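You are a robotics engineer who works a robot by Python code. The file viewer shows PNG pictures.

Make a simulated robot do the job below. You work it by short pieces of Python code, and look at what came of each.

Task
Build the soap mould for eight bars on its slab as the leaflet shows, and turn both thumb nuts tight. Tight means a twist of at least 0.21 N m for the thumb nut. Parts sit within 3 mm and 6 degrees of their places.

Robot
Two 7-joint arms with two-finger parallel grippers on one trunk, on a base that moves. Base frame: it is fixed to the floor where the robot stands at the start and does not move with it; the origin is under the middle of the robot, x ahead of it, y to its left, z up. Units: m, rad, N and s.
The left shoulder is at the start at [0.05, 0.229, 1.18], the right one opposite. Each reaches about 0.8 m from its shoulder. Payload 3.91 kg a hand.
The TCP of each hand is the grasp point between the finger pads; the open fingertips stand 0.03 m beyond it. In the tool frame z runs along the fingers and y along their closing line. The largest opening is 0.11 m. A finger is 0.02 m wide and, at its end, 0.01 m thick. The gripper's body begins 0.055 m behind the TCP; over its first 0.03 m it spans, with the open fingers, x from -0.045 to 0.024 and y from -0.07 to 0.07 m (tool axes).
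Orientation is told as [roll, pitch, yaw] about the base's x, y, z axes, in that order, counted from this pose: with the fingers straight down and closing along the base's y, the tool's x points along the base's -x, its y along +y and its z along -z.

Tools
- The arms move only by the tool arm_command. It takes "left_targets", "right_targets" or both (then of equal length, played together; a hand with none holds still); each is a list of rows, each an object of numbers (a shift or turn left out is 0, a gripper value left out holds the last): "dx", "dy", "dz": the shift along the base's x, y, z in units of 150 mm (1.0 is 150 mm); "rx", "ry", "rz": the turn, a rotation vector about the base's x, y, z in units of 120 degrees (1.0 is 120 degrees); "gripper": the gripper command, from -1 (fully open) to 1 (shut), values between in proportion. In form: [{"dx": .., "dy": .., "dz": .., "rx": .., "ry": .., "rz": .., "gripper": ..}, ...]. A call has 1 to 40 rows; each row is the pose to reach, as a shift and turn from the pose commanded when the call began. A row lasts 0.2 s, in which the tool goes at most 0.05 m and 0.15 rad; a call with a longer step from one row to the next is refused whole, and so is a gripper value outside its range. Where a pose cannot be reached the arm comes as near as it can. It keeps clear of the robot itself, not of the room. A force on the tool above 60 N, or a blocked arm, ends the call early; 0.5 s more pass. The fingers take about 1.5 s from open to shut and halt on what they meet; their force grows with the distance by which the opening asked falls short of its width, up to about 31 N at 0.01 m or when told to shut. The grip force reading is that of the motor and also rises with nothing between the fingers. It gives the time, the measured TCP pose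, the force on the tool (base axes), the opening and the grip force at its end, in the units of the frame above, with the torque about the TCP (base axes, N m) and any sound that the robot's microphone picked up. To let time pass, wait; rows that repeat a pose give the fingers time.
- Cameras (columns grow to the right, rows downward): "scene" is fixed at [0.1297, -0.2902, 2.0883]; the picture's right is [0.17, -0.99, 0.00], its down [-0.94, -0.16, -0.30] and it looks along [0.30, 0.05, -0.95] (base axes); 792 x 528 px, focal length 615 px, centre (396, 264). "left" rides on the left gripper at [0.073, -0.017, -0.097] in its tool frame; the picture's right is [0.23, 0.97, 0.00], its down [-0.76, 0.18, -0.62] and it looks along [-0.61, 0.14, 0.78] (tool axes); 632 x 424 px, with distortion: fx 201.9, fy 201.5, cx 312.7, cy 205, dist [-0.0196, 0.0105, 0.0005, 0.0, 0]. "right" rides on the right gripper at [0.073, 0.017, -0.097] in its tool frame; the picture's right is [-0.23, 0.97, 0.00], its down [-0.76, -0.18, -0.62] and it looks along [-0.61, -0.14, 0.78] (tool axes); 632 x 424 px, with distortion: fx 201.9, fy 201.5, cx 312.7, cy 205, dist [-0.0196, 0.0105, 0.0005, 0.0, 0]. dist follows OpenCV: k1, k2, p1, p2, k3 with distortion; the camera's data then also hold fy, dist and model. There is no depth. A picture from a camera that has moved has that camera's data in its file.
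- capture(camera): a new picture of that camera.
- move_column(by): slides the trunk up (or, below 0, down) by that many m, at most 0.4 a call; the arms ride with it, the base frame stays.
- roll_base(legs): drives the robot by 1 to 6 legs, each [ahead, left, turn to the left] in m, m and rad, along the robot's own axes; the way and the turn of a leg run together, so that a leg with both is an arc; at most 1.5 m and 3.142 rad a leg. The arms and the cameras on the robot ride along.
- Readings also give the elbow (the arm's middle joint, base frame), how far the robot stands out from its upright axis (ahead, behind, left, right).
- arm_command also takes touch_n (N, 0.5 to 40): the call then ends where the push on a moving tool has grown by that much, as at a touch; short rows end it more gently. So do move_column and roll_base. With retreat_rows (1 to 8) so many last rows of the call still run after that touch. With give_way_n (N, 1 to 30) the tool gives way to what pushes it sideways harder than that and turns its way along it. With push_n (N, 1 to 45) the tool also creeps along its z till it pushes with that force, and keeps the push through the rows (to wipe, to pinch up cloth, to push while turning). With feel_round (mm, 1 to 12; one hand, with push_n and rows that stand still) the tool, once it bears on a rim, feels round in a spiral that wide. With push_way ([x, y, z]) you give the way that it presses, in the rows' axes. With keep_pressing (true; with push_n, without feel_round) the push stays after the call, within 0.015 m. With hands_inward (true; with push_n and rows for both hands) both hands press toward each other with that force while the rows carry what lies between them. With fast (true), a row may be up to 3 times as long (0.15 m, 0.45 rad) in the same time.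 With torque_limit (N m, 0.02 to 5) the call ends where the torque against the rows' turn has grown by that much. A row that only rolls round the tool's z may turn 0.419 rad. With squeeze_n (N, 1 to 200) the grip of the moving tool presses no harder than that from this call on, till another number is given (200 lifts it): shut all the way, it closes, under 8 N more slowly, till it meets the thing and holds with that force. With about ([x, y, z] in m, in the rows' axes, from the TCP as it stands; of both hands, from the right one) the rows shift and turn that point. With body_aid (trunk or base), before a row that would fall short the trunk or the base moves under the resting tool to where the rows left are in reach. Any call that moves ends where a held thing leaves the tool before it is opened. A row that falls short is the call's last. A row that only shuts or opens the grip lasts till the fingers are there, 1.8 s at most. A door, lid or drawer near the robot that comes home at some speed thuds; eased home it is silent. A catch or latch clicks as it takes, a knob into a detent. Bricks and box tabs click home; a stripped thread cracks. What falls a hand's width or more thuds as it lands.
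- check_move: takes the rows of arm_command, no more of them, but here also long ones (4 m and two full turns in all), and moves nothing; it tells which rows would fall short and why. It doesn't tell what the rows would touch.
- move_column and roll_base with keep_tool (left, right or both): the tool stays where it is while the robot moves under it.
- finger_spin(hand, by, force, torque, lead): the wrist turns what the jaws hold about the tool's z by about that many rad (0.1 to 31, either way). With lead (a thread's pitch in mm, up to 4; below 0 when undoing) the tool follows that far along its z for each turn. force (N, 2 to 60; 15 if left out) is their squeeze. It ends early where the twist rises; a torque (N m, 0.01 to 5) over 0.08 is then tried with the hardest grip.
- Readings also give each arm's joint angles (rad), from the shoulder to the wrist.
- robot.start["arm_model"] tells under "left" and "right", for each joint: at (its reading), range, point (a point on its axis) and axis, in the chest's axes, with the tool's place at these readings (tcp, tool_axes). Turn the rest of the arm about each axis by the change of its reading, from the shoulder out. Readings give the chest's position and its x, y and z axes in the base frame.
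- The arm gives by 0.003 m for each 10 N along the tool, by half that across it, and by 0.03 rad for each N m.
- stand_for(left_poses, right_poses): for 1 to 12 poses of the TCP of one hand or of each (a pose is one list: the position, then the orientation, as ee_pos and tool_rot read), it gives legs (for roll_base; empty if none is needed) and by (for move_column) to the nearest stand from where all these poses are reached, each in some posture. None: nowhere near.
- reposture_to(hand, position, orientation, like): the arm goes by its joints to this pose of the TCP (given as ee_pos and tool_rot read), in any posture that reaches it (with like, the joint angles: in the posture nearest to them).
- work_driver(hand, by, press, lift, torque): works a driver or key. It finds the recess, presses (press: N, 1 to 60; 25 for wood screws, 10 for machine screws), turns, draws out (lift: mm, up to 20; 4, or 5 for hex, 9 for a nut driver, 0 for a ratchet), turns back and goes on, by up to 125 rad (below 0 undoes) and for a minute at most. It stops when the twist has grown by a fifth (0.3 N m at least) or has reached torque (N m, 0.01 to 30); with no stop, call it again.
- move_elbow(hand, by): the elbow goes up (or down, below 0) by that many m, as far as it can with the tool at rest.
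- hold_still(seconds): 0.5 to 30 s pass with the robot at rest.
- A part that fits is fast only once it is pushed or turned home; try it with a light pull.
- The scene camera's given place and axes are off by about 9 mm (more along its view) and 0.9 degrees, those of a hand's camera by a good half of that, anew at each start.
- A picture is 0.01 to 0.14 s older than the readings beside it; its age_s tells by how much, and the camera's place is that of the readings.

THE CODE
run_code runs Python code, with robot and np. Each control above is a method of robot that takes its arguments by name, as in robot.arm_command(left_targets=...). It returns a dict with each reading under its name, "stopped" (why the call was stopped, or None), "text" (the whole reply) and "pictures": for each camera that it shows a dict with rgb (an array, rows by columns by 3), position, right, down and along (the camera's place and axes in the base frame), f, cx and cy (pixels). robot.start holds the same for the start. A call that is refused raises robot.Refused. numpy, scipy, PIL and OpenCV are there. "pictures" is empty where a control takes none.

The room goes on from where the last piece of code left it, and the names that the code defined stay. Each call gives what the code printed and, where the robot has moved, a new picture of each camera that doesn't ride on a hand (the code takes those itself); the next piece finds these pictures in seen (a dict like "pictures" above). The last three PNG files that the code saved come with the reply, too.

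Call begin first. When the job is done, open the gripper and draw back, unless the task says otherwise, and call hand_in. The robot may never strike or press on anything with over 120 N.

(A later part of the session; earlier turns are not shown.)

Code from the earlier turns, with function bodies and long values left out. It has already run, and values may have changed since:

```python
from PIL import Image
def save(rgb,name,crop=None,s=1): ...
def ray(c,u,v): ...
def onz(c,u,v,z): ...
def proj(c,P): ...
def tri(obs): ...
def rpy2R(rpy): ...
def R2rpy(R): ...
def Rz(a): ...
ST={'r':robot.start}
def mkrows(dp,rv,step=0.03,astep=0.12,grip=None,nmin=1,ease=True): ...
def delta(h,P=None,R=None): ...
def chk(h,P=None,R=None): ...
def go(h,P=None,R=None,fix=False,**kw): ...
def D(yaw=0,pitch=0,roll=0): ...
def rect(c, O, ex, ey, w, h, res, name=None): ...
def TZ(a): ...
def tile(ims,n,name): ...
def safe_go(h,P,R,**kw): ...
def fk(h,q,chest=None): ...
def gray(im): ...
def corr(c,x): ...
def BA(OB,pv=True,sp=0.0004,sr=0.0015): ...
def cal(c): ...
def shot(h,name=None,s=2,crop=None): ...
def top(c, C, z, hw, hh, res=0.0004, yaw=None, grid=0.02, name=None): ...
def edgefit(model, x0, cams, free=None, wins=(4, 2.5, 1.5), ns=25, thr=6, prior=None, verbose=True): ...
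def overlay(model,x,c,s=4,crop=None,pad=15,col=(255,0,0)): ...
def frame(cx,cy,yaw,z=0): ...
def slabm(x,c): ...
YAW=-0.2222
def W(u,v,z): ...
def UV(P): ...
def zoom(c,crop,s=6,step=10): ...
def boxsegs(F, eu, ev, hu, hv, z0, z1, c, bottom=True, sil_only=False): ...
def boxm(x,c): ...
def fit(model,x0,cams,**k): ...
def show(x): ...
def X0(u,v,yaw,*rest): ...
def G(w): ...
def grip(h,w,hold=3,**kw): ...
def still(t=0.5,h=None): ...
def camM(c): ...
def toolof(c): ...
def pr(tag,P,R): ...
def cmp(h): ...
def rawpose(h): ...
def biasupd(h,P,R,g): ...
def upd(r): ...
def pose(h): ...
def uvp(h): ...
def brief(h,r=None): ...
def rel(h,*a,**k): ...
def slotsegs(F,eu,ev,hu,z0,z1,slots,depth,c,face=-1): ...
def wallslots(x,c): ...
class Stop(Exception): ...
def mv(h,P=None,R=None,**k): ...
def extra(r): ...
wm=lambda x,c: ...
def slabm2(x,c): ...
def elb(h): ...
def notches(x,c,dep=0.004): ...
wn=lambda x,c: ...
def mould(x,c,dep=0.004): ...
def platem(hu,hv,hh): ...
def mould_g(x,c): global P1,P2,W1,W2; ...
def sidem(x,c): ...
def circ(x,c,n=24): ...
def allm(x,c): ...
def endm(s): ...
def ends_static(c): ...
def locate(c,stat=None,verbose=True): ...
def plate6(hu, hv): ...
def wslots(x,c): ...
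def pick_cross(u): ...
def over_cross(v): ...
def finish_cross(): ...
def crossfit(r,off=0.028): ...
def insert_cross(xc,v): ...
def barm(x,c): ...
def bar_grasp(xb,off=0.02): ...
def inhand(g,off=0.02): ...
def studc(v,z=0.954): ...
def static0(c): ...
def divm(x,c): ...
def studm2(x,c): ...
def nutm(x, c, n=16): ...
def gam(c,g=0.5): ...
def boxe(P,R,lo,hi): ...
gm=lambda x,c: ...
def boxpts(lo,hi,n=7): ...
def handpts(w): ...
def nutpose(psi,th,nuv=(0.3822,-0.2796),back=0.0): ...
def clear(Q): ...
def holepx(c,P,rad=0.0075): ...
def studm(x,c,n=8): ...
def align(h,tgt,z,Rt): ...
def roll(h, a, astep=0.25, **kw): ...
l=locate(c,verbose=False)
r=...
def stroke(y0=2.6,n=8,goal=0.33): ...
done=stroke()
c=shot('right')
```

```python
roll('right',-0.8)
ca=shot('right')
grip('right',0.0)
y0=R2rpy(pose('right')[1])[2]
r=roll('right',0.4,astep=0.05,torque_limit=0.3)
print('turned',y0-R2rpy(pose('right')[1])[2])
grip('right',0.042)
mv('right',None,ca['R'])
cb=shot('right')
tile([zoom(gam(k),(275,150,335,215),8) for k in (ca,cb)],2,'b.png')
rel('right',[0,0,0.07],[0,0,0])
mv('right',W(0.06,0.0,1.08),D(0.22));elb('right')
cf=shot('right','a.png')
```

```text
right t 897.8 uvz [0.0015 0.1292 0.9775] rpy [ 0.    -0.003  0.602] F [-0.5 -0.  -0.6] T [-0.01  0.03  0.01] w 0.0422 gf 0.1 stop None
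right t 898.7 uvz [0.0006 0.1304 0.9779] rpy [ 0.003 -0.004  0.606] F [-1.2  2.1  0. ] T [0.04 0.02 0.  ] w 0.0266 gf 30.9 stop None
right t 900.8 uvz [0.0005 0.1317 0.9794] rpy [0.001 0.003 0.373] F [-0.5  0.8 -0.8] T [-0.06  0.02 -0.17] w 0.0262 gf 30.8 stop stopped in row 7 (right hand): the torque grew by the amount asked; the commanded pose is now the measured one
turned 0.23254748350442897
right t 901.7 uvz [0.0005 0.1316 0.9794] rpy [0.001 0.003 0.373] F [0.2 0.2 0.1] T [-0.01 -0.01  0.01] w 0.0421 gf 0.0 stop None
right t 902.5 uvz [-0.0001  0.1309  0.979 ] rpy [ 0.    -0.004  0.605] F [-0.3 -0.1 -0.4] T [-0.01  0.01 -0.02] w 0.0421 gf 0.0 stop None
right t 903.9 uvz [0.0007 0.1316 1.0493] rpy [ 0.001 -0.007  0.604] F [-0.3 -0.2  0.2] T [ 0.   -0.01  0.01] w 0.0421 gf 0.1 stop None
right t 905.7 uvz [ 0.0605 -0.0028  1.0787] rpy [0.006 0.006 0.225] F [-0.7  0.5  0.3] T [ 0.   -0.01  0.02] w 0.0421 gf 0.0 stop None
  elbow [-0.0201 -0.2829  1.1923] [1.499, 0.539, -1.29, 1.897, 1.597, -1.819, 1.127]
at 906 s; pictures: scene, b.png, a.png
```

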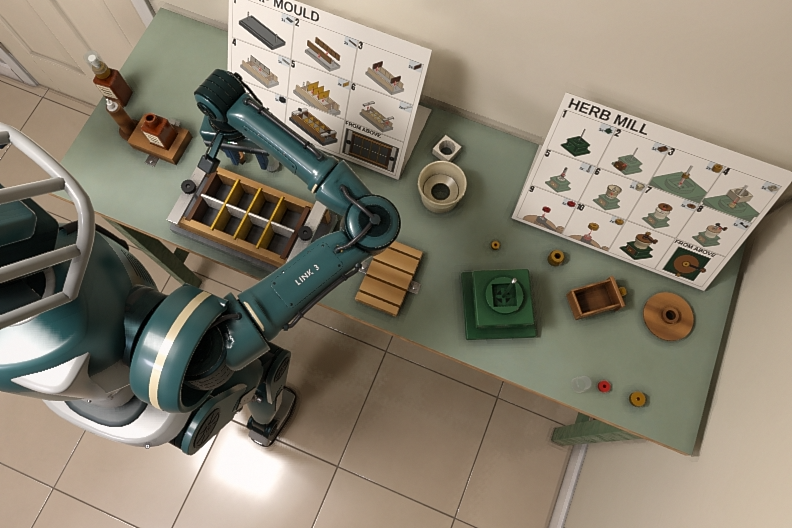

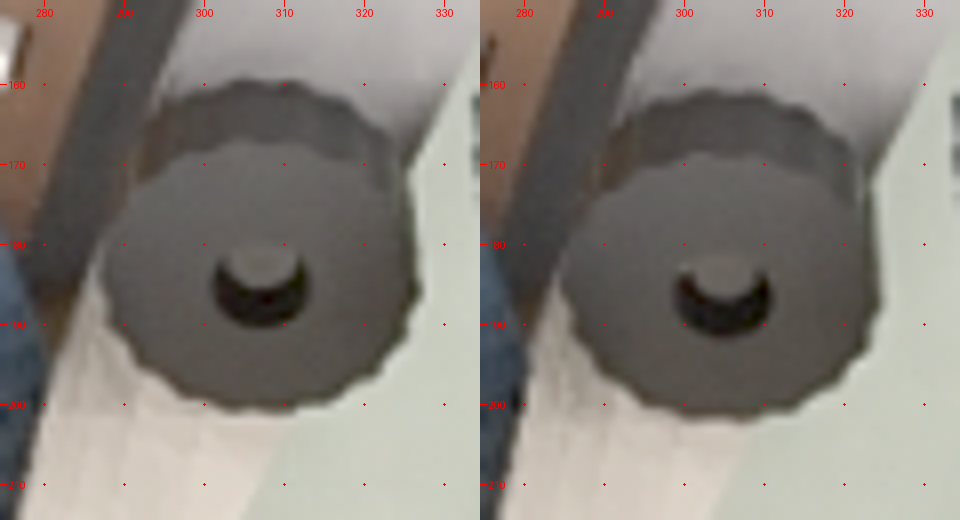

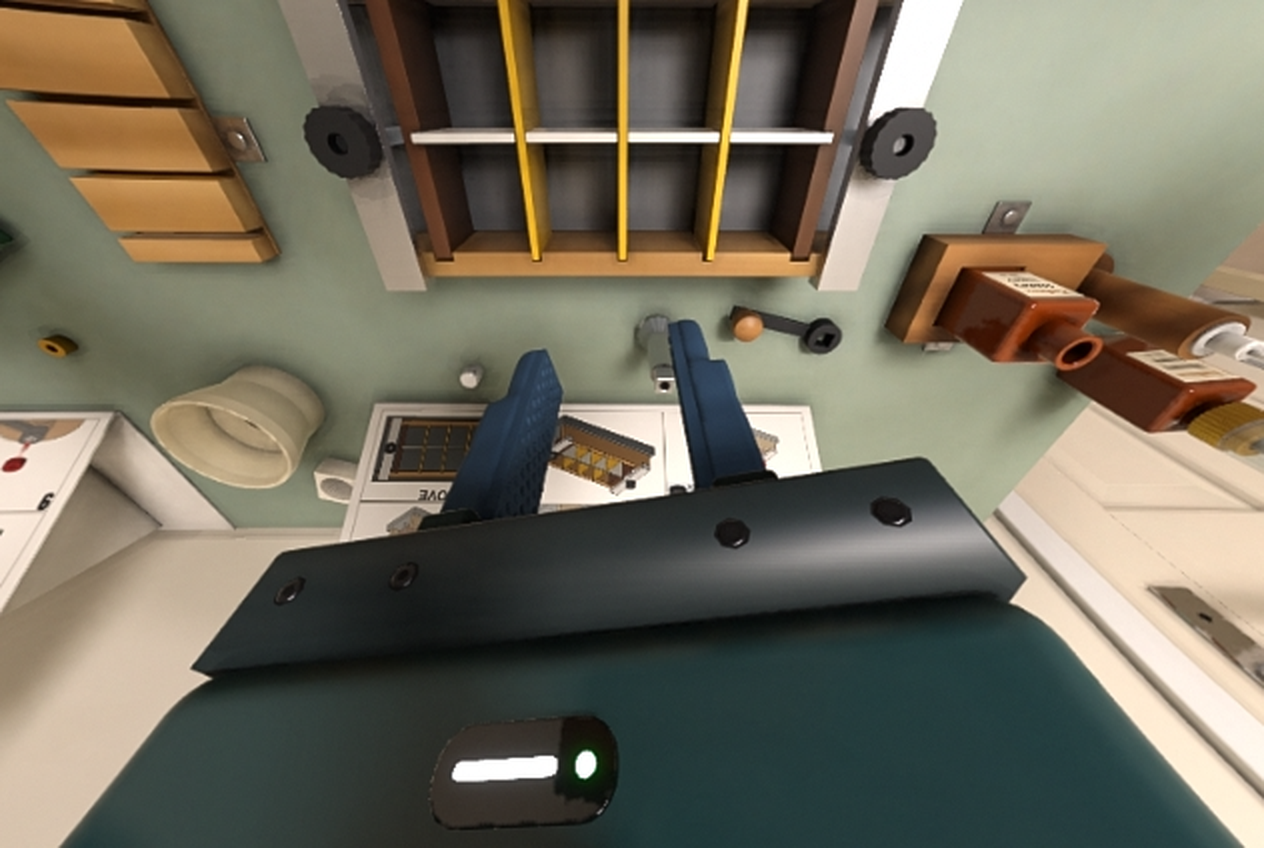

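```python
mv('right',W(0.0,0.0,1.09),D(0.22))
c1=shot('right');l1=locate(c1)
mv('right',W(-0.07,0.0,1.06),D(0.22))
c2=shot('right');l2=locate(c2)
tile([np.array(Image.fromarray(k['rgb']).crop((120,20,500,240)).resize((1140,660),Image.BICUBIC).rotate(180)) for k in (c1,c2)],1,'a.png')
```

```text
right t 907.1 uvz [-0.0005  0.0006  1.0895] rpy [-0.006  0.     0.217] F [-0.1 -0.4  0.3] T [-0.   -0.03  0.03] w 0.0421 gf 0.1 stop None
  locate right [-0.79  3.35  0.78] [-6.8 -4.  -0. ]
right t 908.6 uvz [-0.0705  0.0009  1.0612] rpy [ 0.002 -0.001  0.217] F [-0.2 -0.6  0.2] T [ 0.04 -0.02  0.05] w 0.0421 gf 0.1 stop None
  locate right [-0.71  2.62  0.9 ] [-2.3 -2.9 -1.9]
at 909 s; pictures: scene, a.png
```

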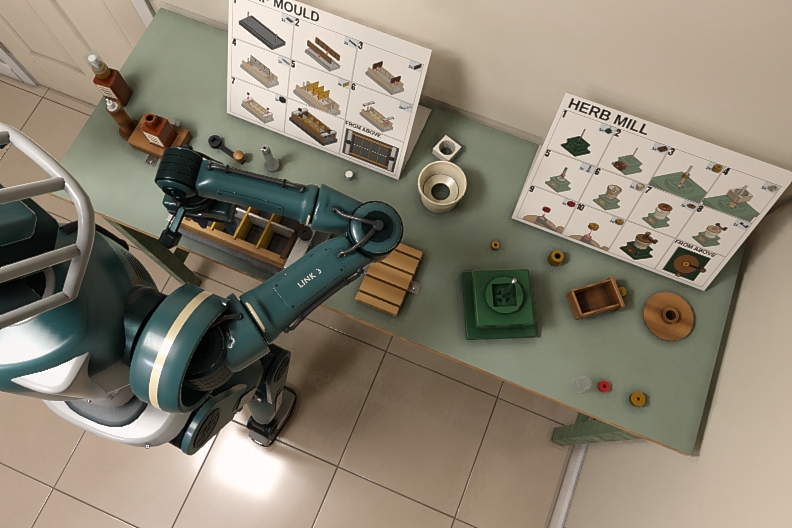

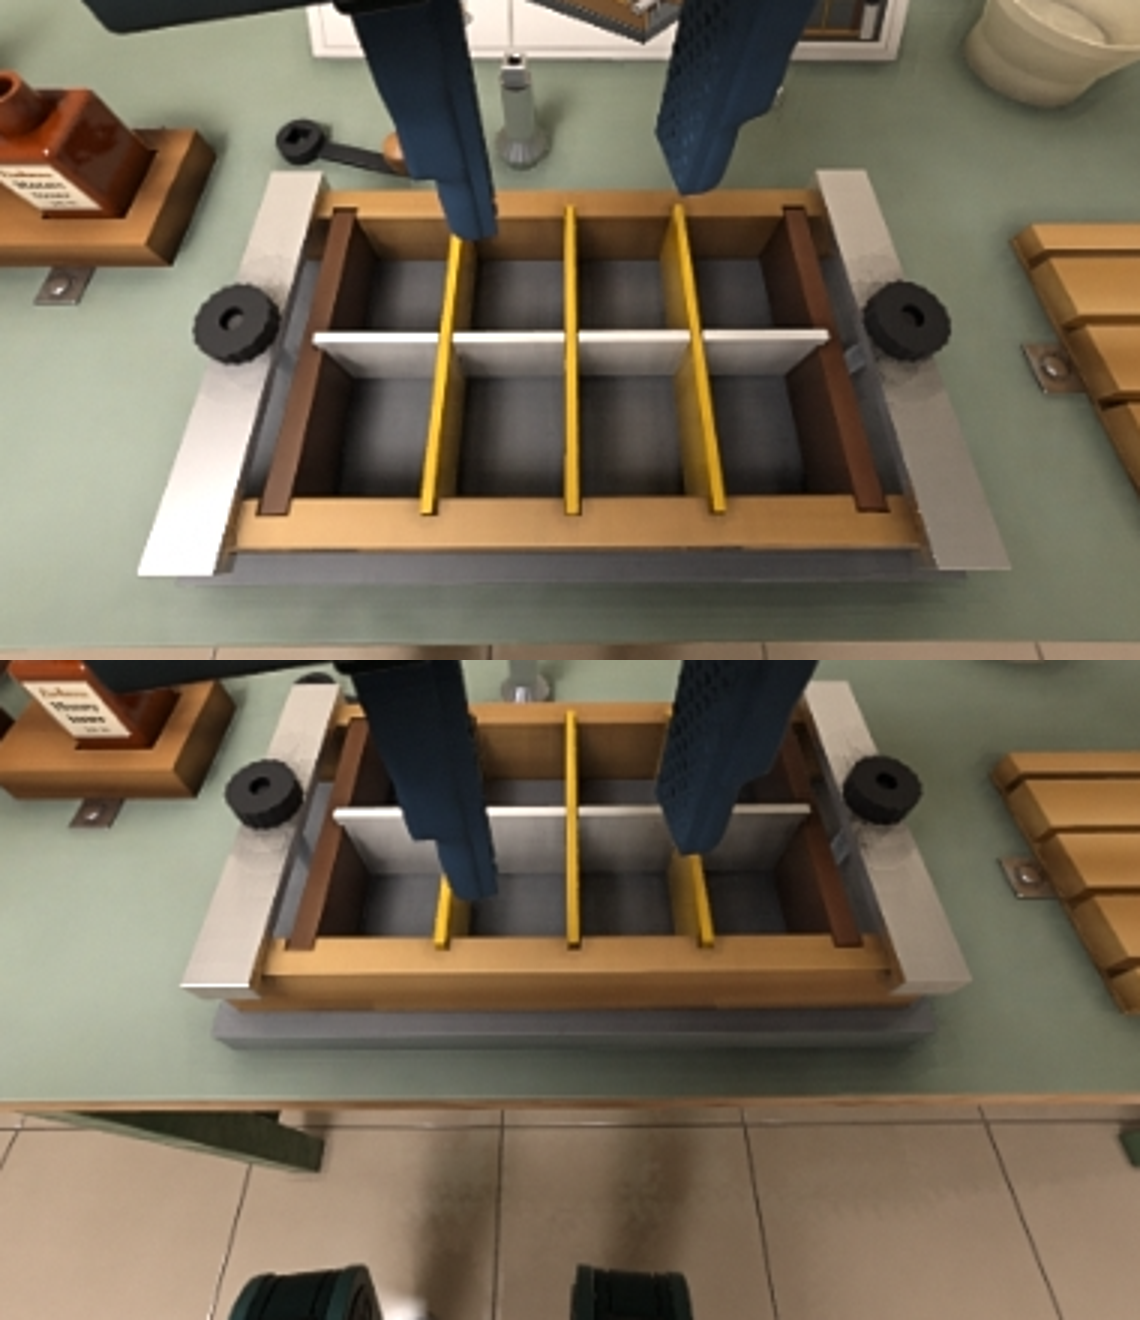

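```python
def q(X,Y,z,l=l1,oy=0): return UV(onz(l,500-X/3-0.5,240-(Y-oy)/3-0.5,z))
for nm,pts in (('left bar',[(271,171),(324,171),(138,575),(214,575)]),('right bar',[(816,170),(865,170),(937,569),(1011,569)])):
    Q=np.array([q(*p_,0.9415) for p_ in pts]);far=Q[:2].mean(0);near=Q[2:].mean(0)
    print(nm,'centre',np.round(Q.mean(0),4),'angle deg',round(np.degrees(np.arctan2(far[1]-near[1],far[0]-near[0])),2))
for nm,p_,z in (('nutL',(232,318),0.956),('nutR',(912,315),0.956),('white L',(315,338),0.940),('white R',(828,334),0.940),('y1',(427,513),0.940),('y2',(572,513),0.940),('y3',(718,511),0.940),('y2 far',(570,207),0.940),('y3 far',(678,206),0.940)):
    print(nm,q(*p_,z))
print('nut tops',UV(tri([(l1,500-232/3-.5,240-318/3-.5),(l2,500-259/3-.5,240-(782-660)/3-.5)])[0]),UV(tri([(l1,500-912/3-.5,240-315/3-.5),(l2,500-886/3-.5,240-(779-660)/3-.5)])[0]))
```

```text
left bar centre [0.0001 0.1287 0.9415] angle deg 0.19
right bar centre [-0.0003 -0.1289  0.9415] angle deg -0.04
nutL [0.0017 0.1295 0.956 ]
nutR [ 0.0013 -0.13    0.956 ]
white L [-0.001   0.1022  0.94  ]
white R [-0.0006 -0.1028  0.94  ]
y1 [-0.0596  0.0499  0.94  ]
y2 [-0.0597  0.0005  0.94  ]
y3 [-0.0595 -0.0493  0.94  ]
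y2 far [ 0.0573 -0.0005  0.94  ]
y3 far [ 0.0574 -0.0498  0.94  ]
nut tops [-0.0004  0.1264  0.9623] [-0.0005 -0.1267  0.9615]
at 909 s; pictures: none, as the robot has not moved
```

```python
r=upd(robot.roll_base(legs=[[-0.14,-0.04,0]]));extra(r);brief('right')
tgt=W(-0.125,0.0,0.965);Rt=D(0.0,-0.75)
chk('right',tgt,Rt)
mv('right',W(-0.15,0.0,1.0),Rt);elb('right')
mv('right',tgt,Rt,touch_n=5);elb('right')
c=shot('right','a.png')
ims=[]
for v in (0.1282,-0.1282):
    u_,v_=proj(c,W(0,v,0.945))[0].astype(int)
    ims.append(np.array(Image.fromarray(gam(c,0.7)['rgb']).crop((u_-40,v_-35,u_+40,v_+35)).resize((640,560),Image.BICUBIC).rotate(180)))
tile(ims,2,'b.png')
```

```text
right t 910.2 uvz [-0.2096 -0.0386  1.0602] rpy [ 0.001 -0.002  0.218] F [-0.3 -0.2 -0.3] T [ 0.02  0.   -0.03] w 0.0421 gf 0.2 stop None
every row is in reach
right t 912.5 uvz [-0.1503  0.0006  1.0007] rpy [ 0.005 -0.751 -0.002] F [ 0.  -0.1  0.1] T [0.02 0.01 0.  ] w 0.0421 gf 0.0 stop None
  elbow [-0.1397 -0.2626  1.1804] [1.494, 0.335, -1.831, 2.436, 0.658, -1.836, 2.08]
right t 914.7 uvz [-0.1241 -0.0014  0.9646] rpy [-0.011 -0.745  0.011] F [-0.7  0.1  0.2] T [-0.03  0.   -0.03] w 0.0421 gf 0.0 stop None
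  elbow [-0.1421 -0.2698  1.1753] [1.48, 0.358, -1.925, 2.335, 0.576, -1.712, 2.047]
at 915 s; pictures: scene, a.png, b.png
```

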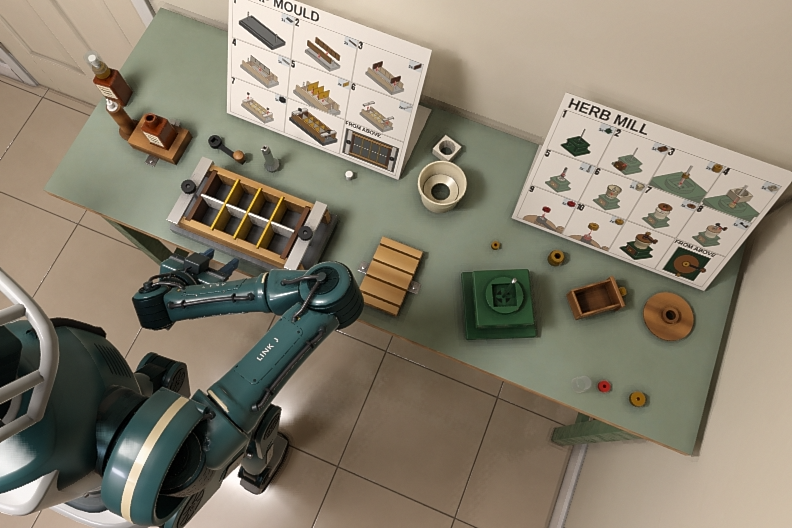

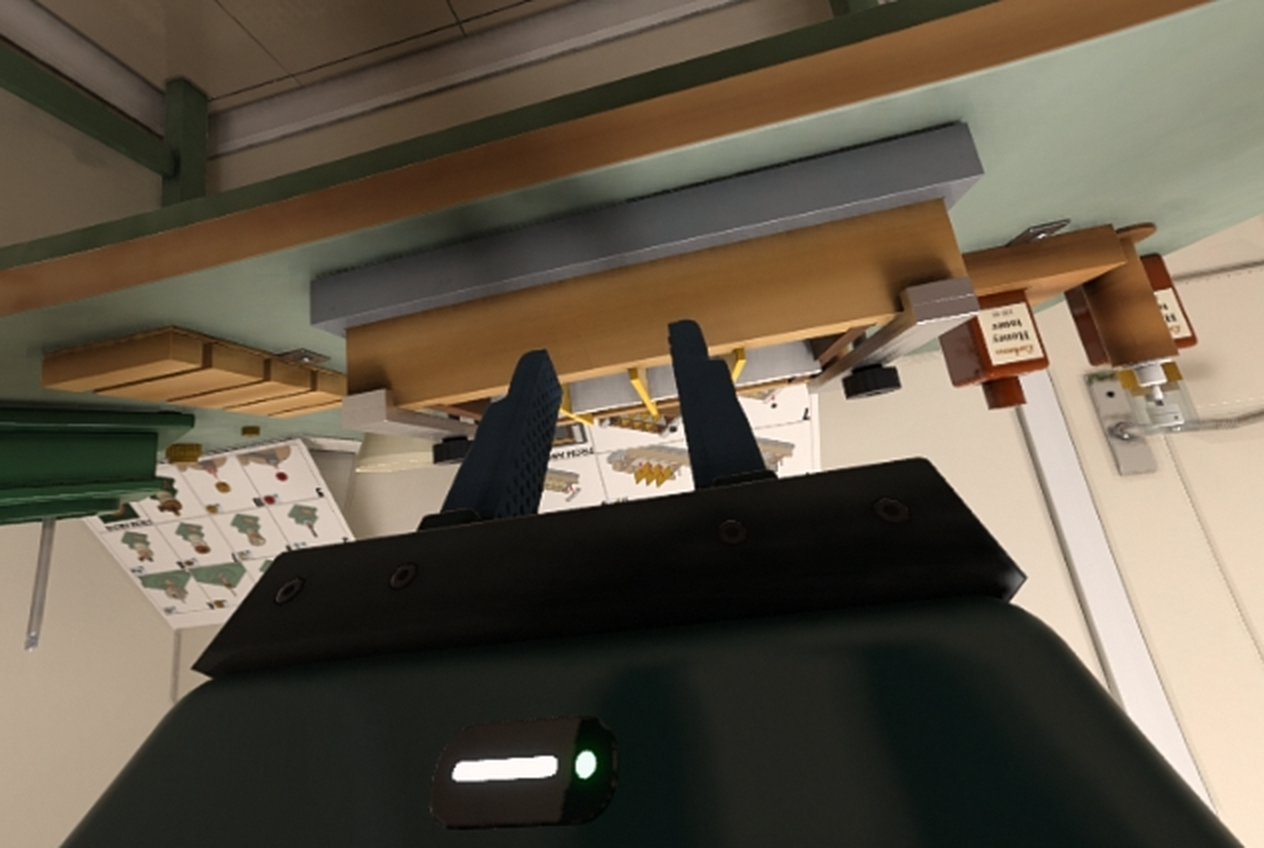

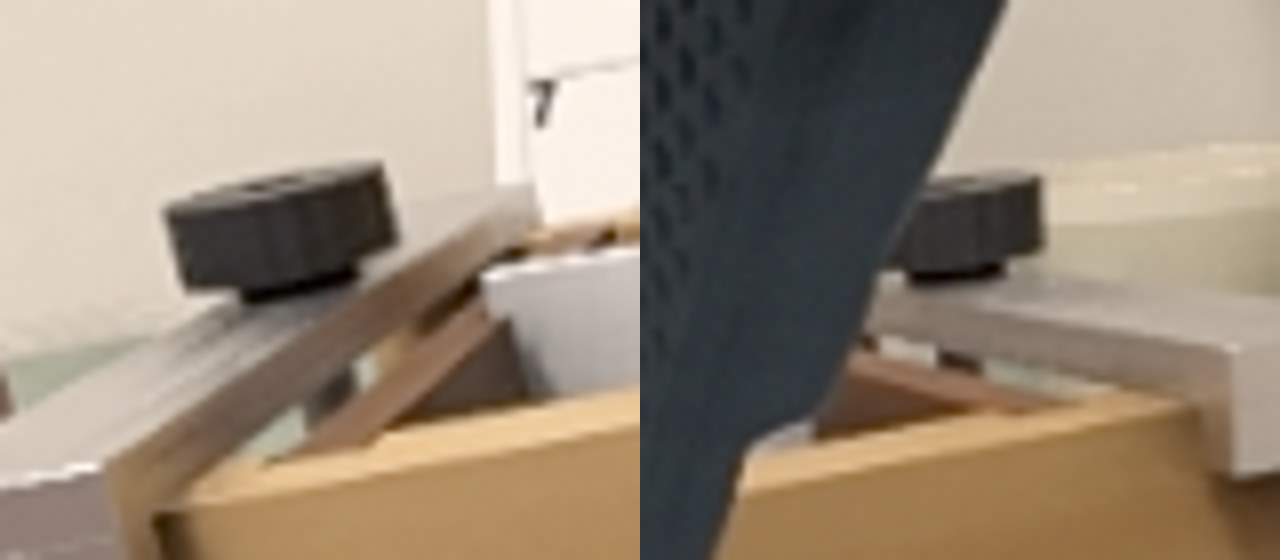

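```python
mv('right',W(-0.16,-0.02,1.02),D(0.0,-0.75))
mv('right',W(-0.20,-0.20,1.10),D(0.0));elb('right')
r=upd(robot.arm_command(left_targets=[{'gripper':-1}]*3,right_targets=[{'gripper':-1}]*3));brief('left');brief('right')
still(2.0)
s0=robot.start['pictures']['scene']['rgb'];s1=robot.capture(camera='scene')['pictures']['scene']['rgb']
tile([np.array(Image.fromarray(k).crop((40,0,792,470)).resize((1128,705),Image.BICUBIC)) for k in (s0,s1)],1,'a.png')
```

```text
right t 916.2 uvz [-0.1561 -0.0171  1.0157] rpy [ 0.001 -0.755 -0.007] F [-0.4  0.   0. ] T [-0.05 -0.01  0.  ] w 0.0421 gf 0.0 stop None
   >> right hand out of reach, approached as far as the arm can: row 5 (row 5: joint 4 at its end (1 is at the shoulder); short by 0.006 m and 0.0 rad)
right t 916.8 uvz [-0.1565 -0.0188  1.0167] rpy [ 0.006 -0.742 -0.009] F [-1.  -0.3 -0.3] T [-0.02  0.02  0.01] w 0.0421 gf 0.1 stop None
   >> right hand out of reach, approached as far as the arm can: row 1 (row 1: joint 4 at its end (1 is at the shoulder); short by 0.012 m and 0.035 rad)
  elbow [-0.14   -0.2826  1.1926] [1.532, 0.396, -1.787, 2.513, 0.723, -1.855, 2.079]
left t 918.6 uvz [-0.2311  0.3699  1.1404] rpy [-0.004 -0.001 -0.3  ] F [-0. -0.  0.] T [ 0.01  0.   -0.02] w 0.11 gf 0.1 stop None
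right t 918.6 uvz [-0.1565 -0.0189  1.0167] rpy [ 0.006 -0.742 -0.009] F [ 0.1  0.  -0. ] T [0.03 0.01 0.  ] w 0.11 gf 0.0 stop None
at 921 s; pictures: scene, a.png
```

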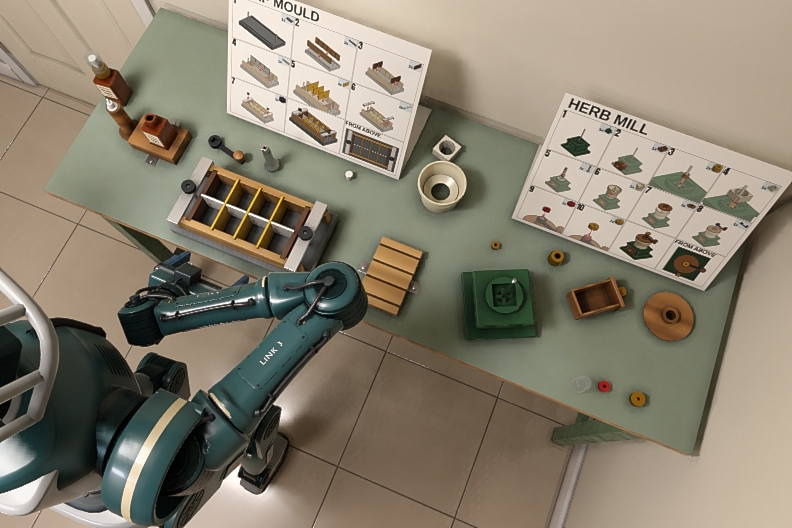

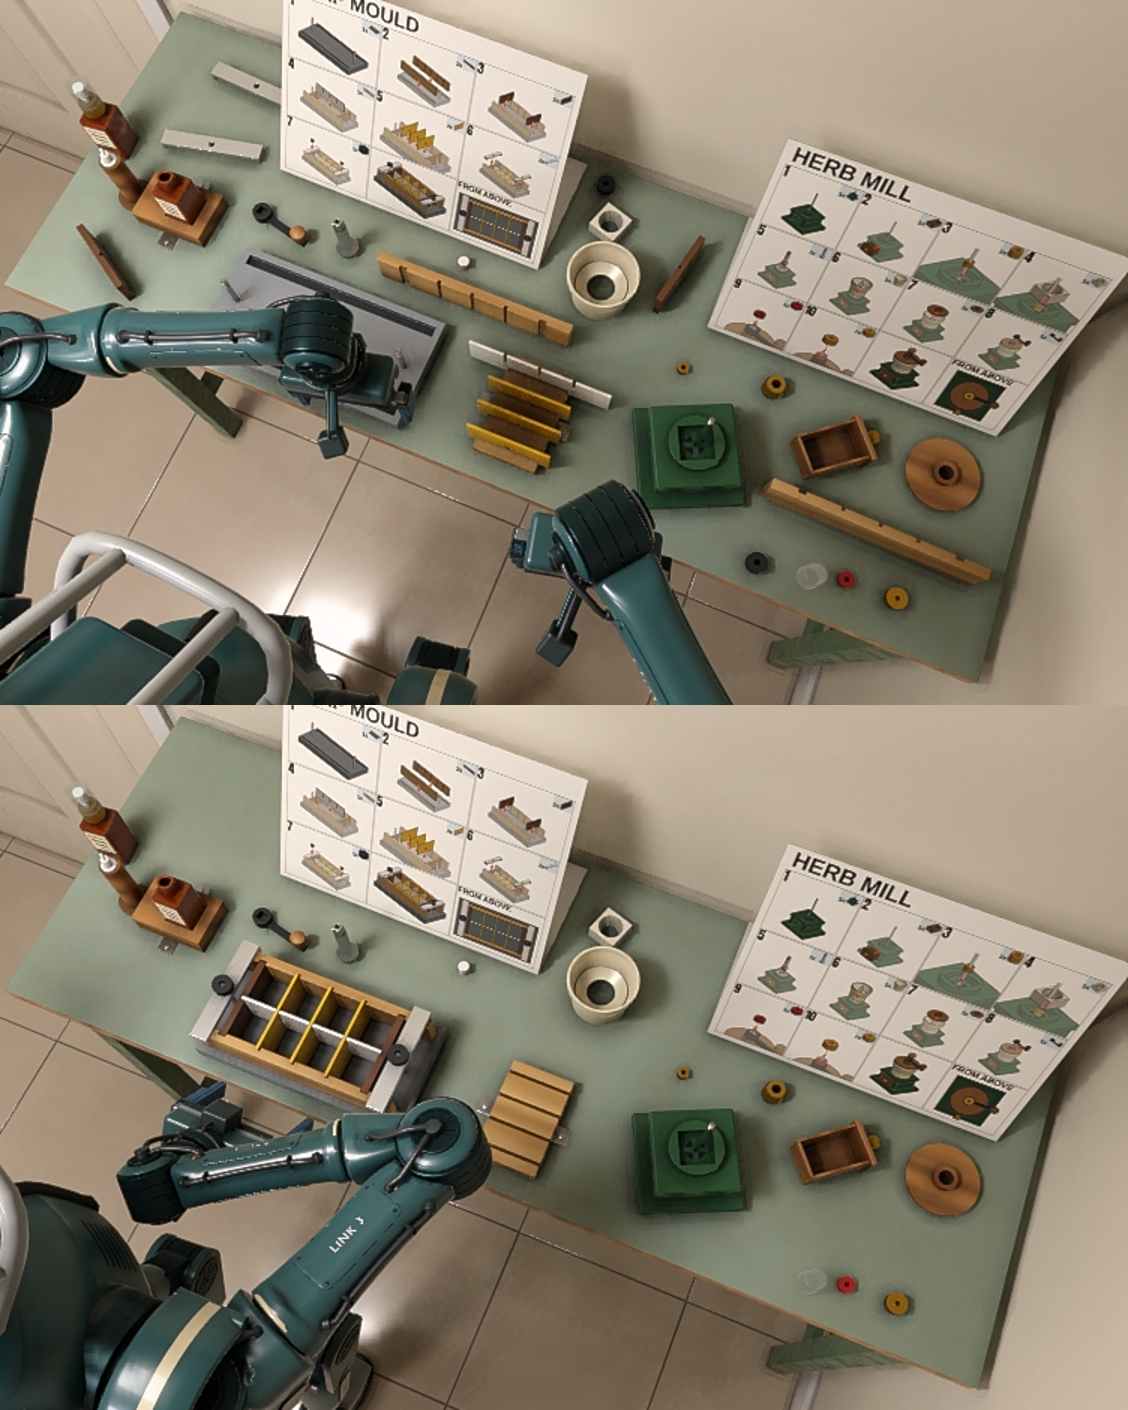

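```python
chk('right',W(-0.155,-0.06,1.10),D(0.0))
mv('right',W(-0.155,-0.06,1.10),D(0.0));elb('right')
r=upd(robot.roll_base(legs=[[-0.08,0,0]]));extra(r);brief('right');brief('left')
```

```text
every row is in reach
right t 922.8 uvz [-0.1557 -0.0595  1.0997] rpy [-0.004  0.003  0.002] F [-0.2 -0.2 -0.2] T [ 0.02 -0.02  0.01] w 0.11 gf 0.0 stop None
  elbow [-0.183  -0.3524  1.2358] [1.669, 0.66, -1.375, 2.183, 1.787, -1.737, 1.548]
right t 924.2 uvz [-0.2349 -0.0595  1.1008] rpy [-0.004  0.001  0.002] F [-0.1  1.   0.5] T [ 0.01 -0.01  0.01] w 0.11 gf 0.0 stop None
left t 924.2 uvz [-0.3108  0.3703  1.1401] rpy [-0.005 -0.    -0.3  ] F [-0.3  0.4 -0.6] T [0.03 0.02 0.01] w 0.11 gf 0.0 stop None
at 924 s; pictures: scene
```

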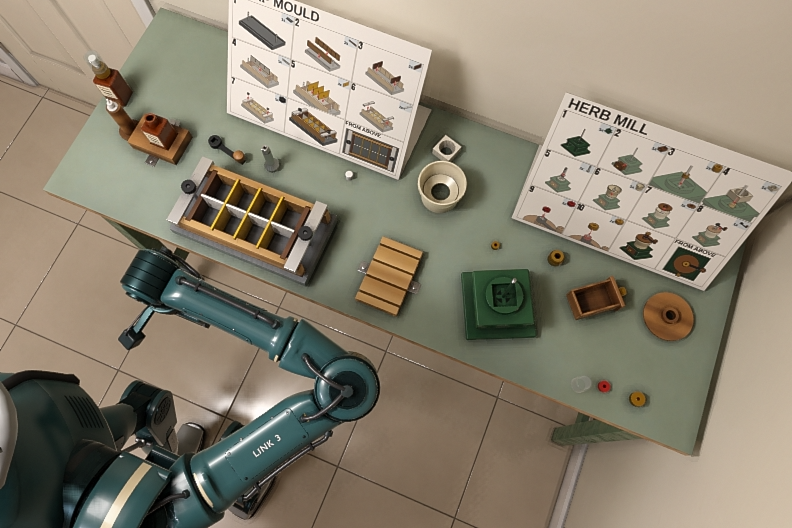

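Request:
hand_in()

```text
Handed in.
```

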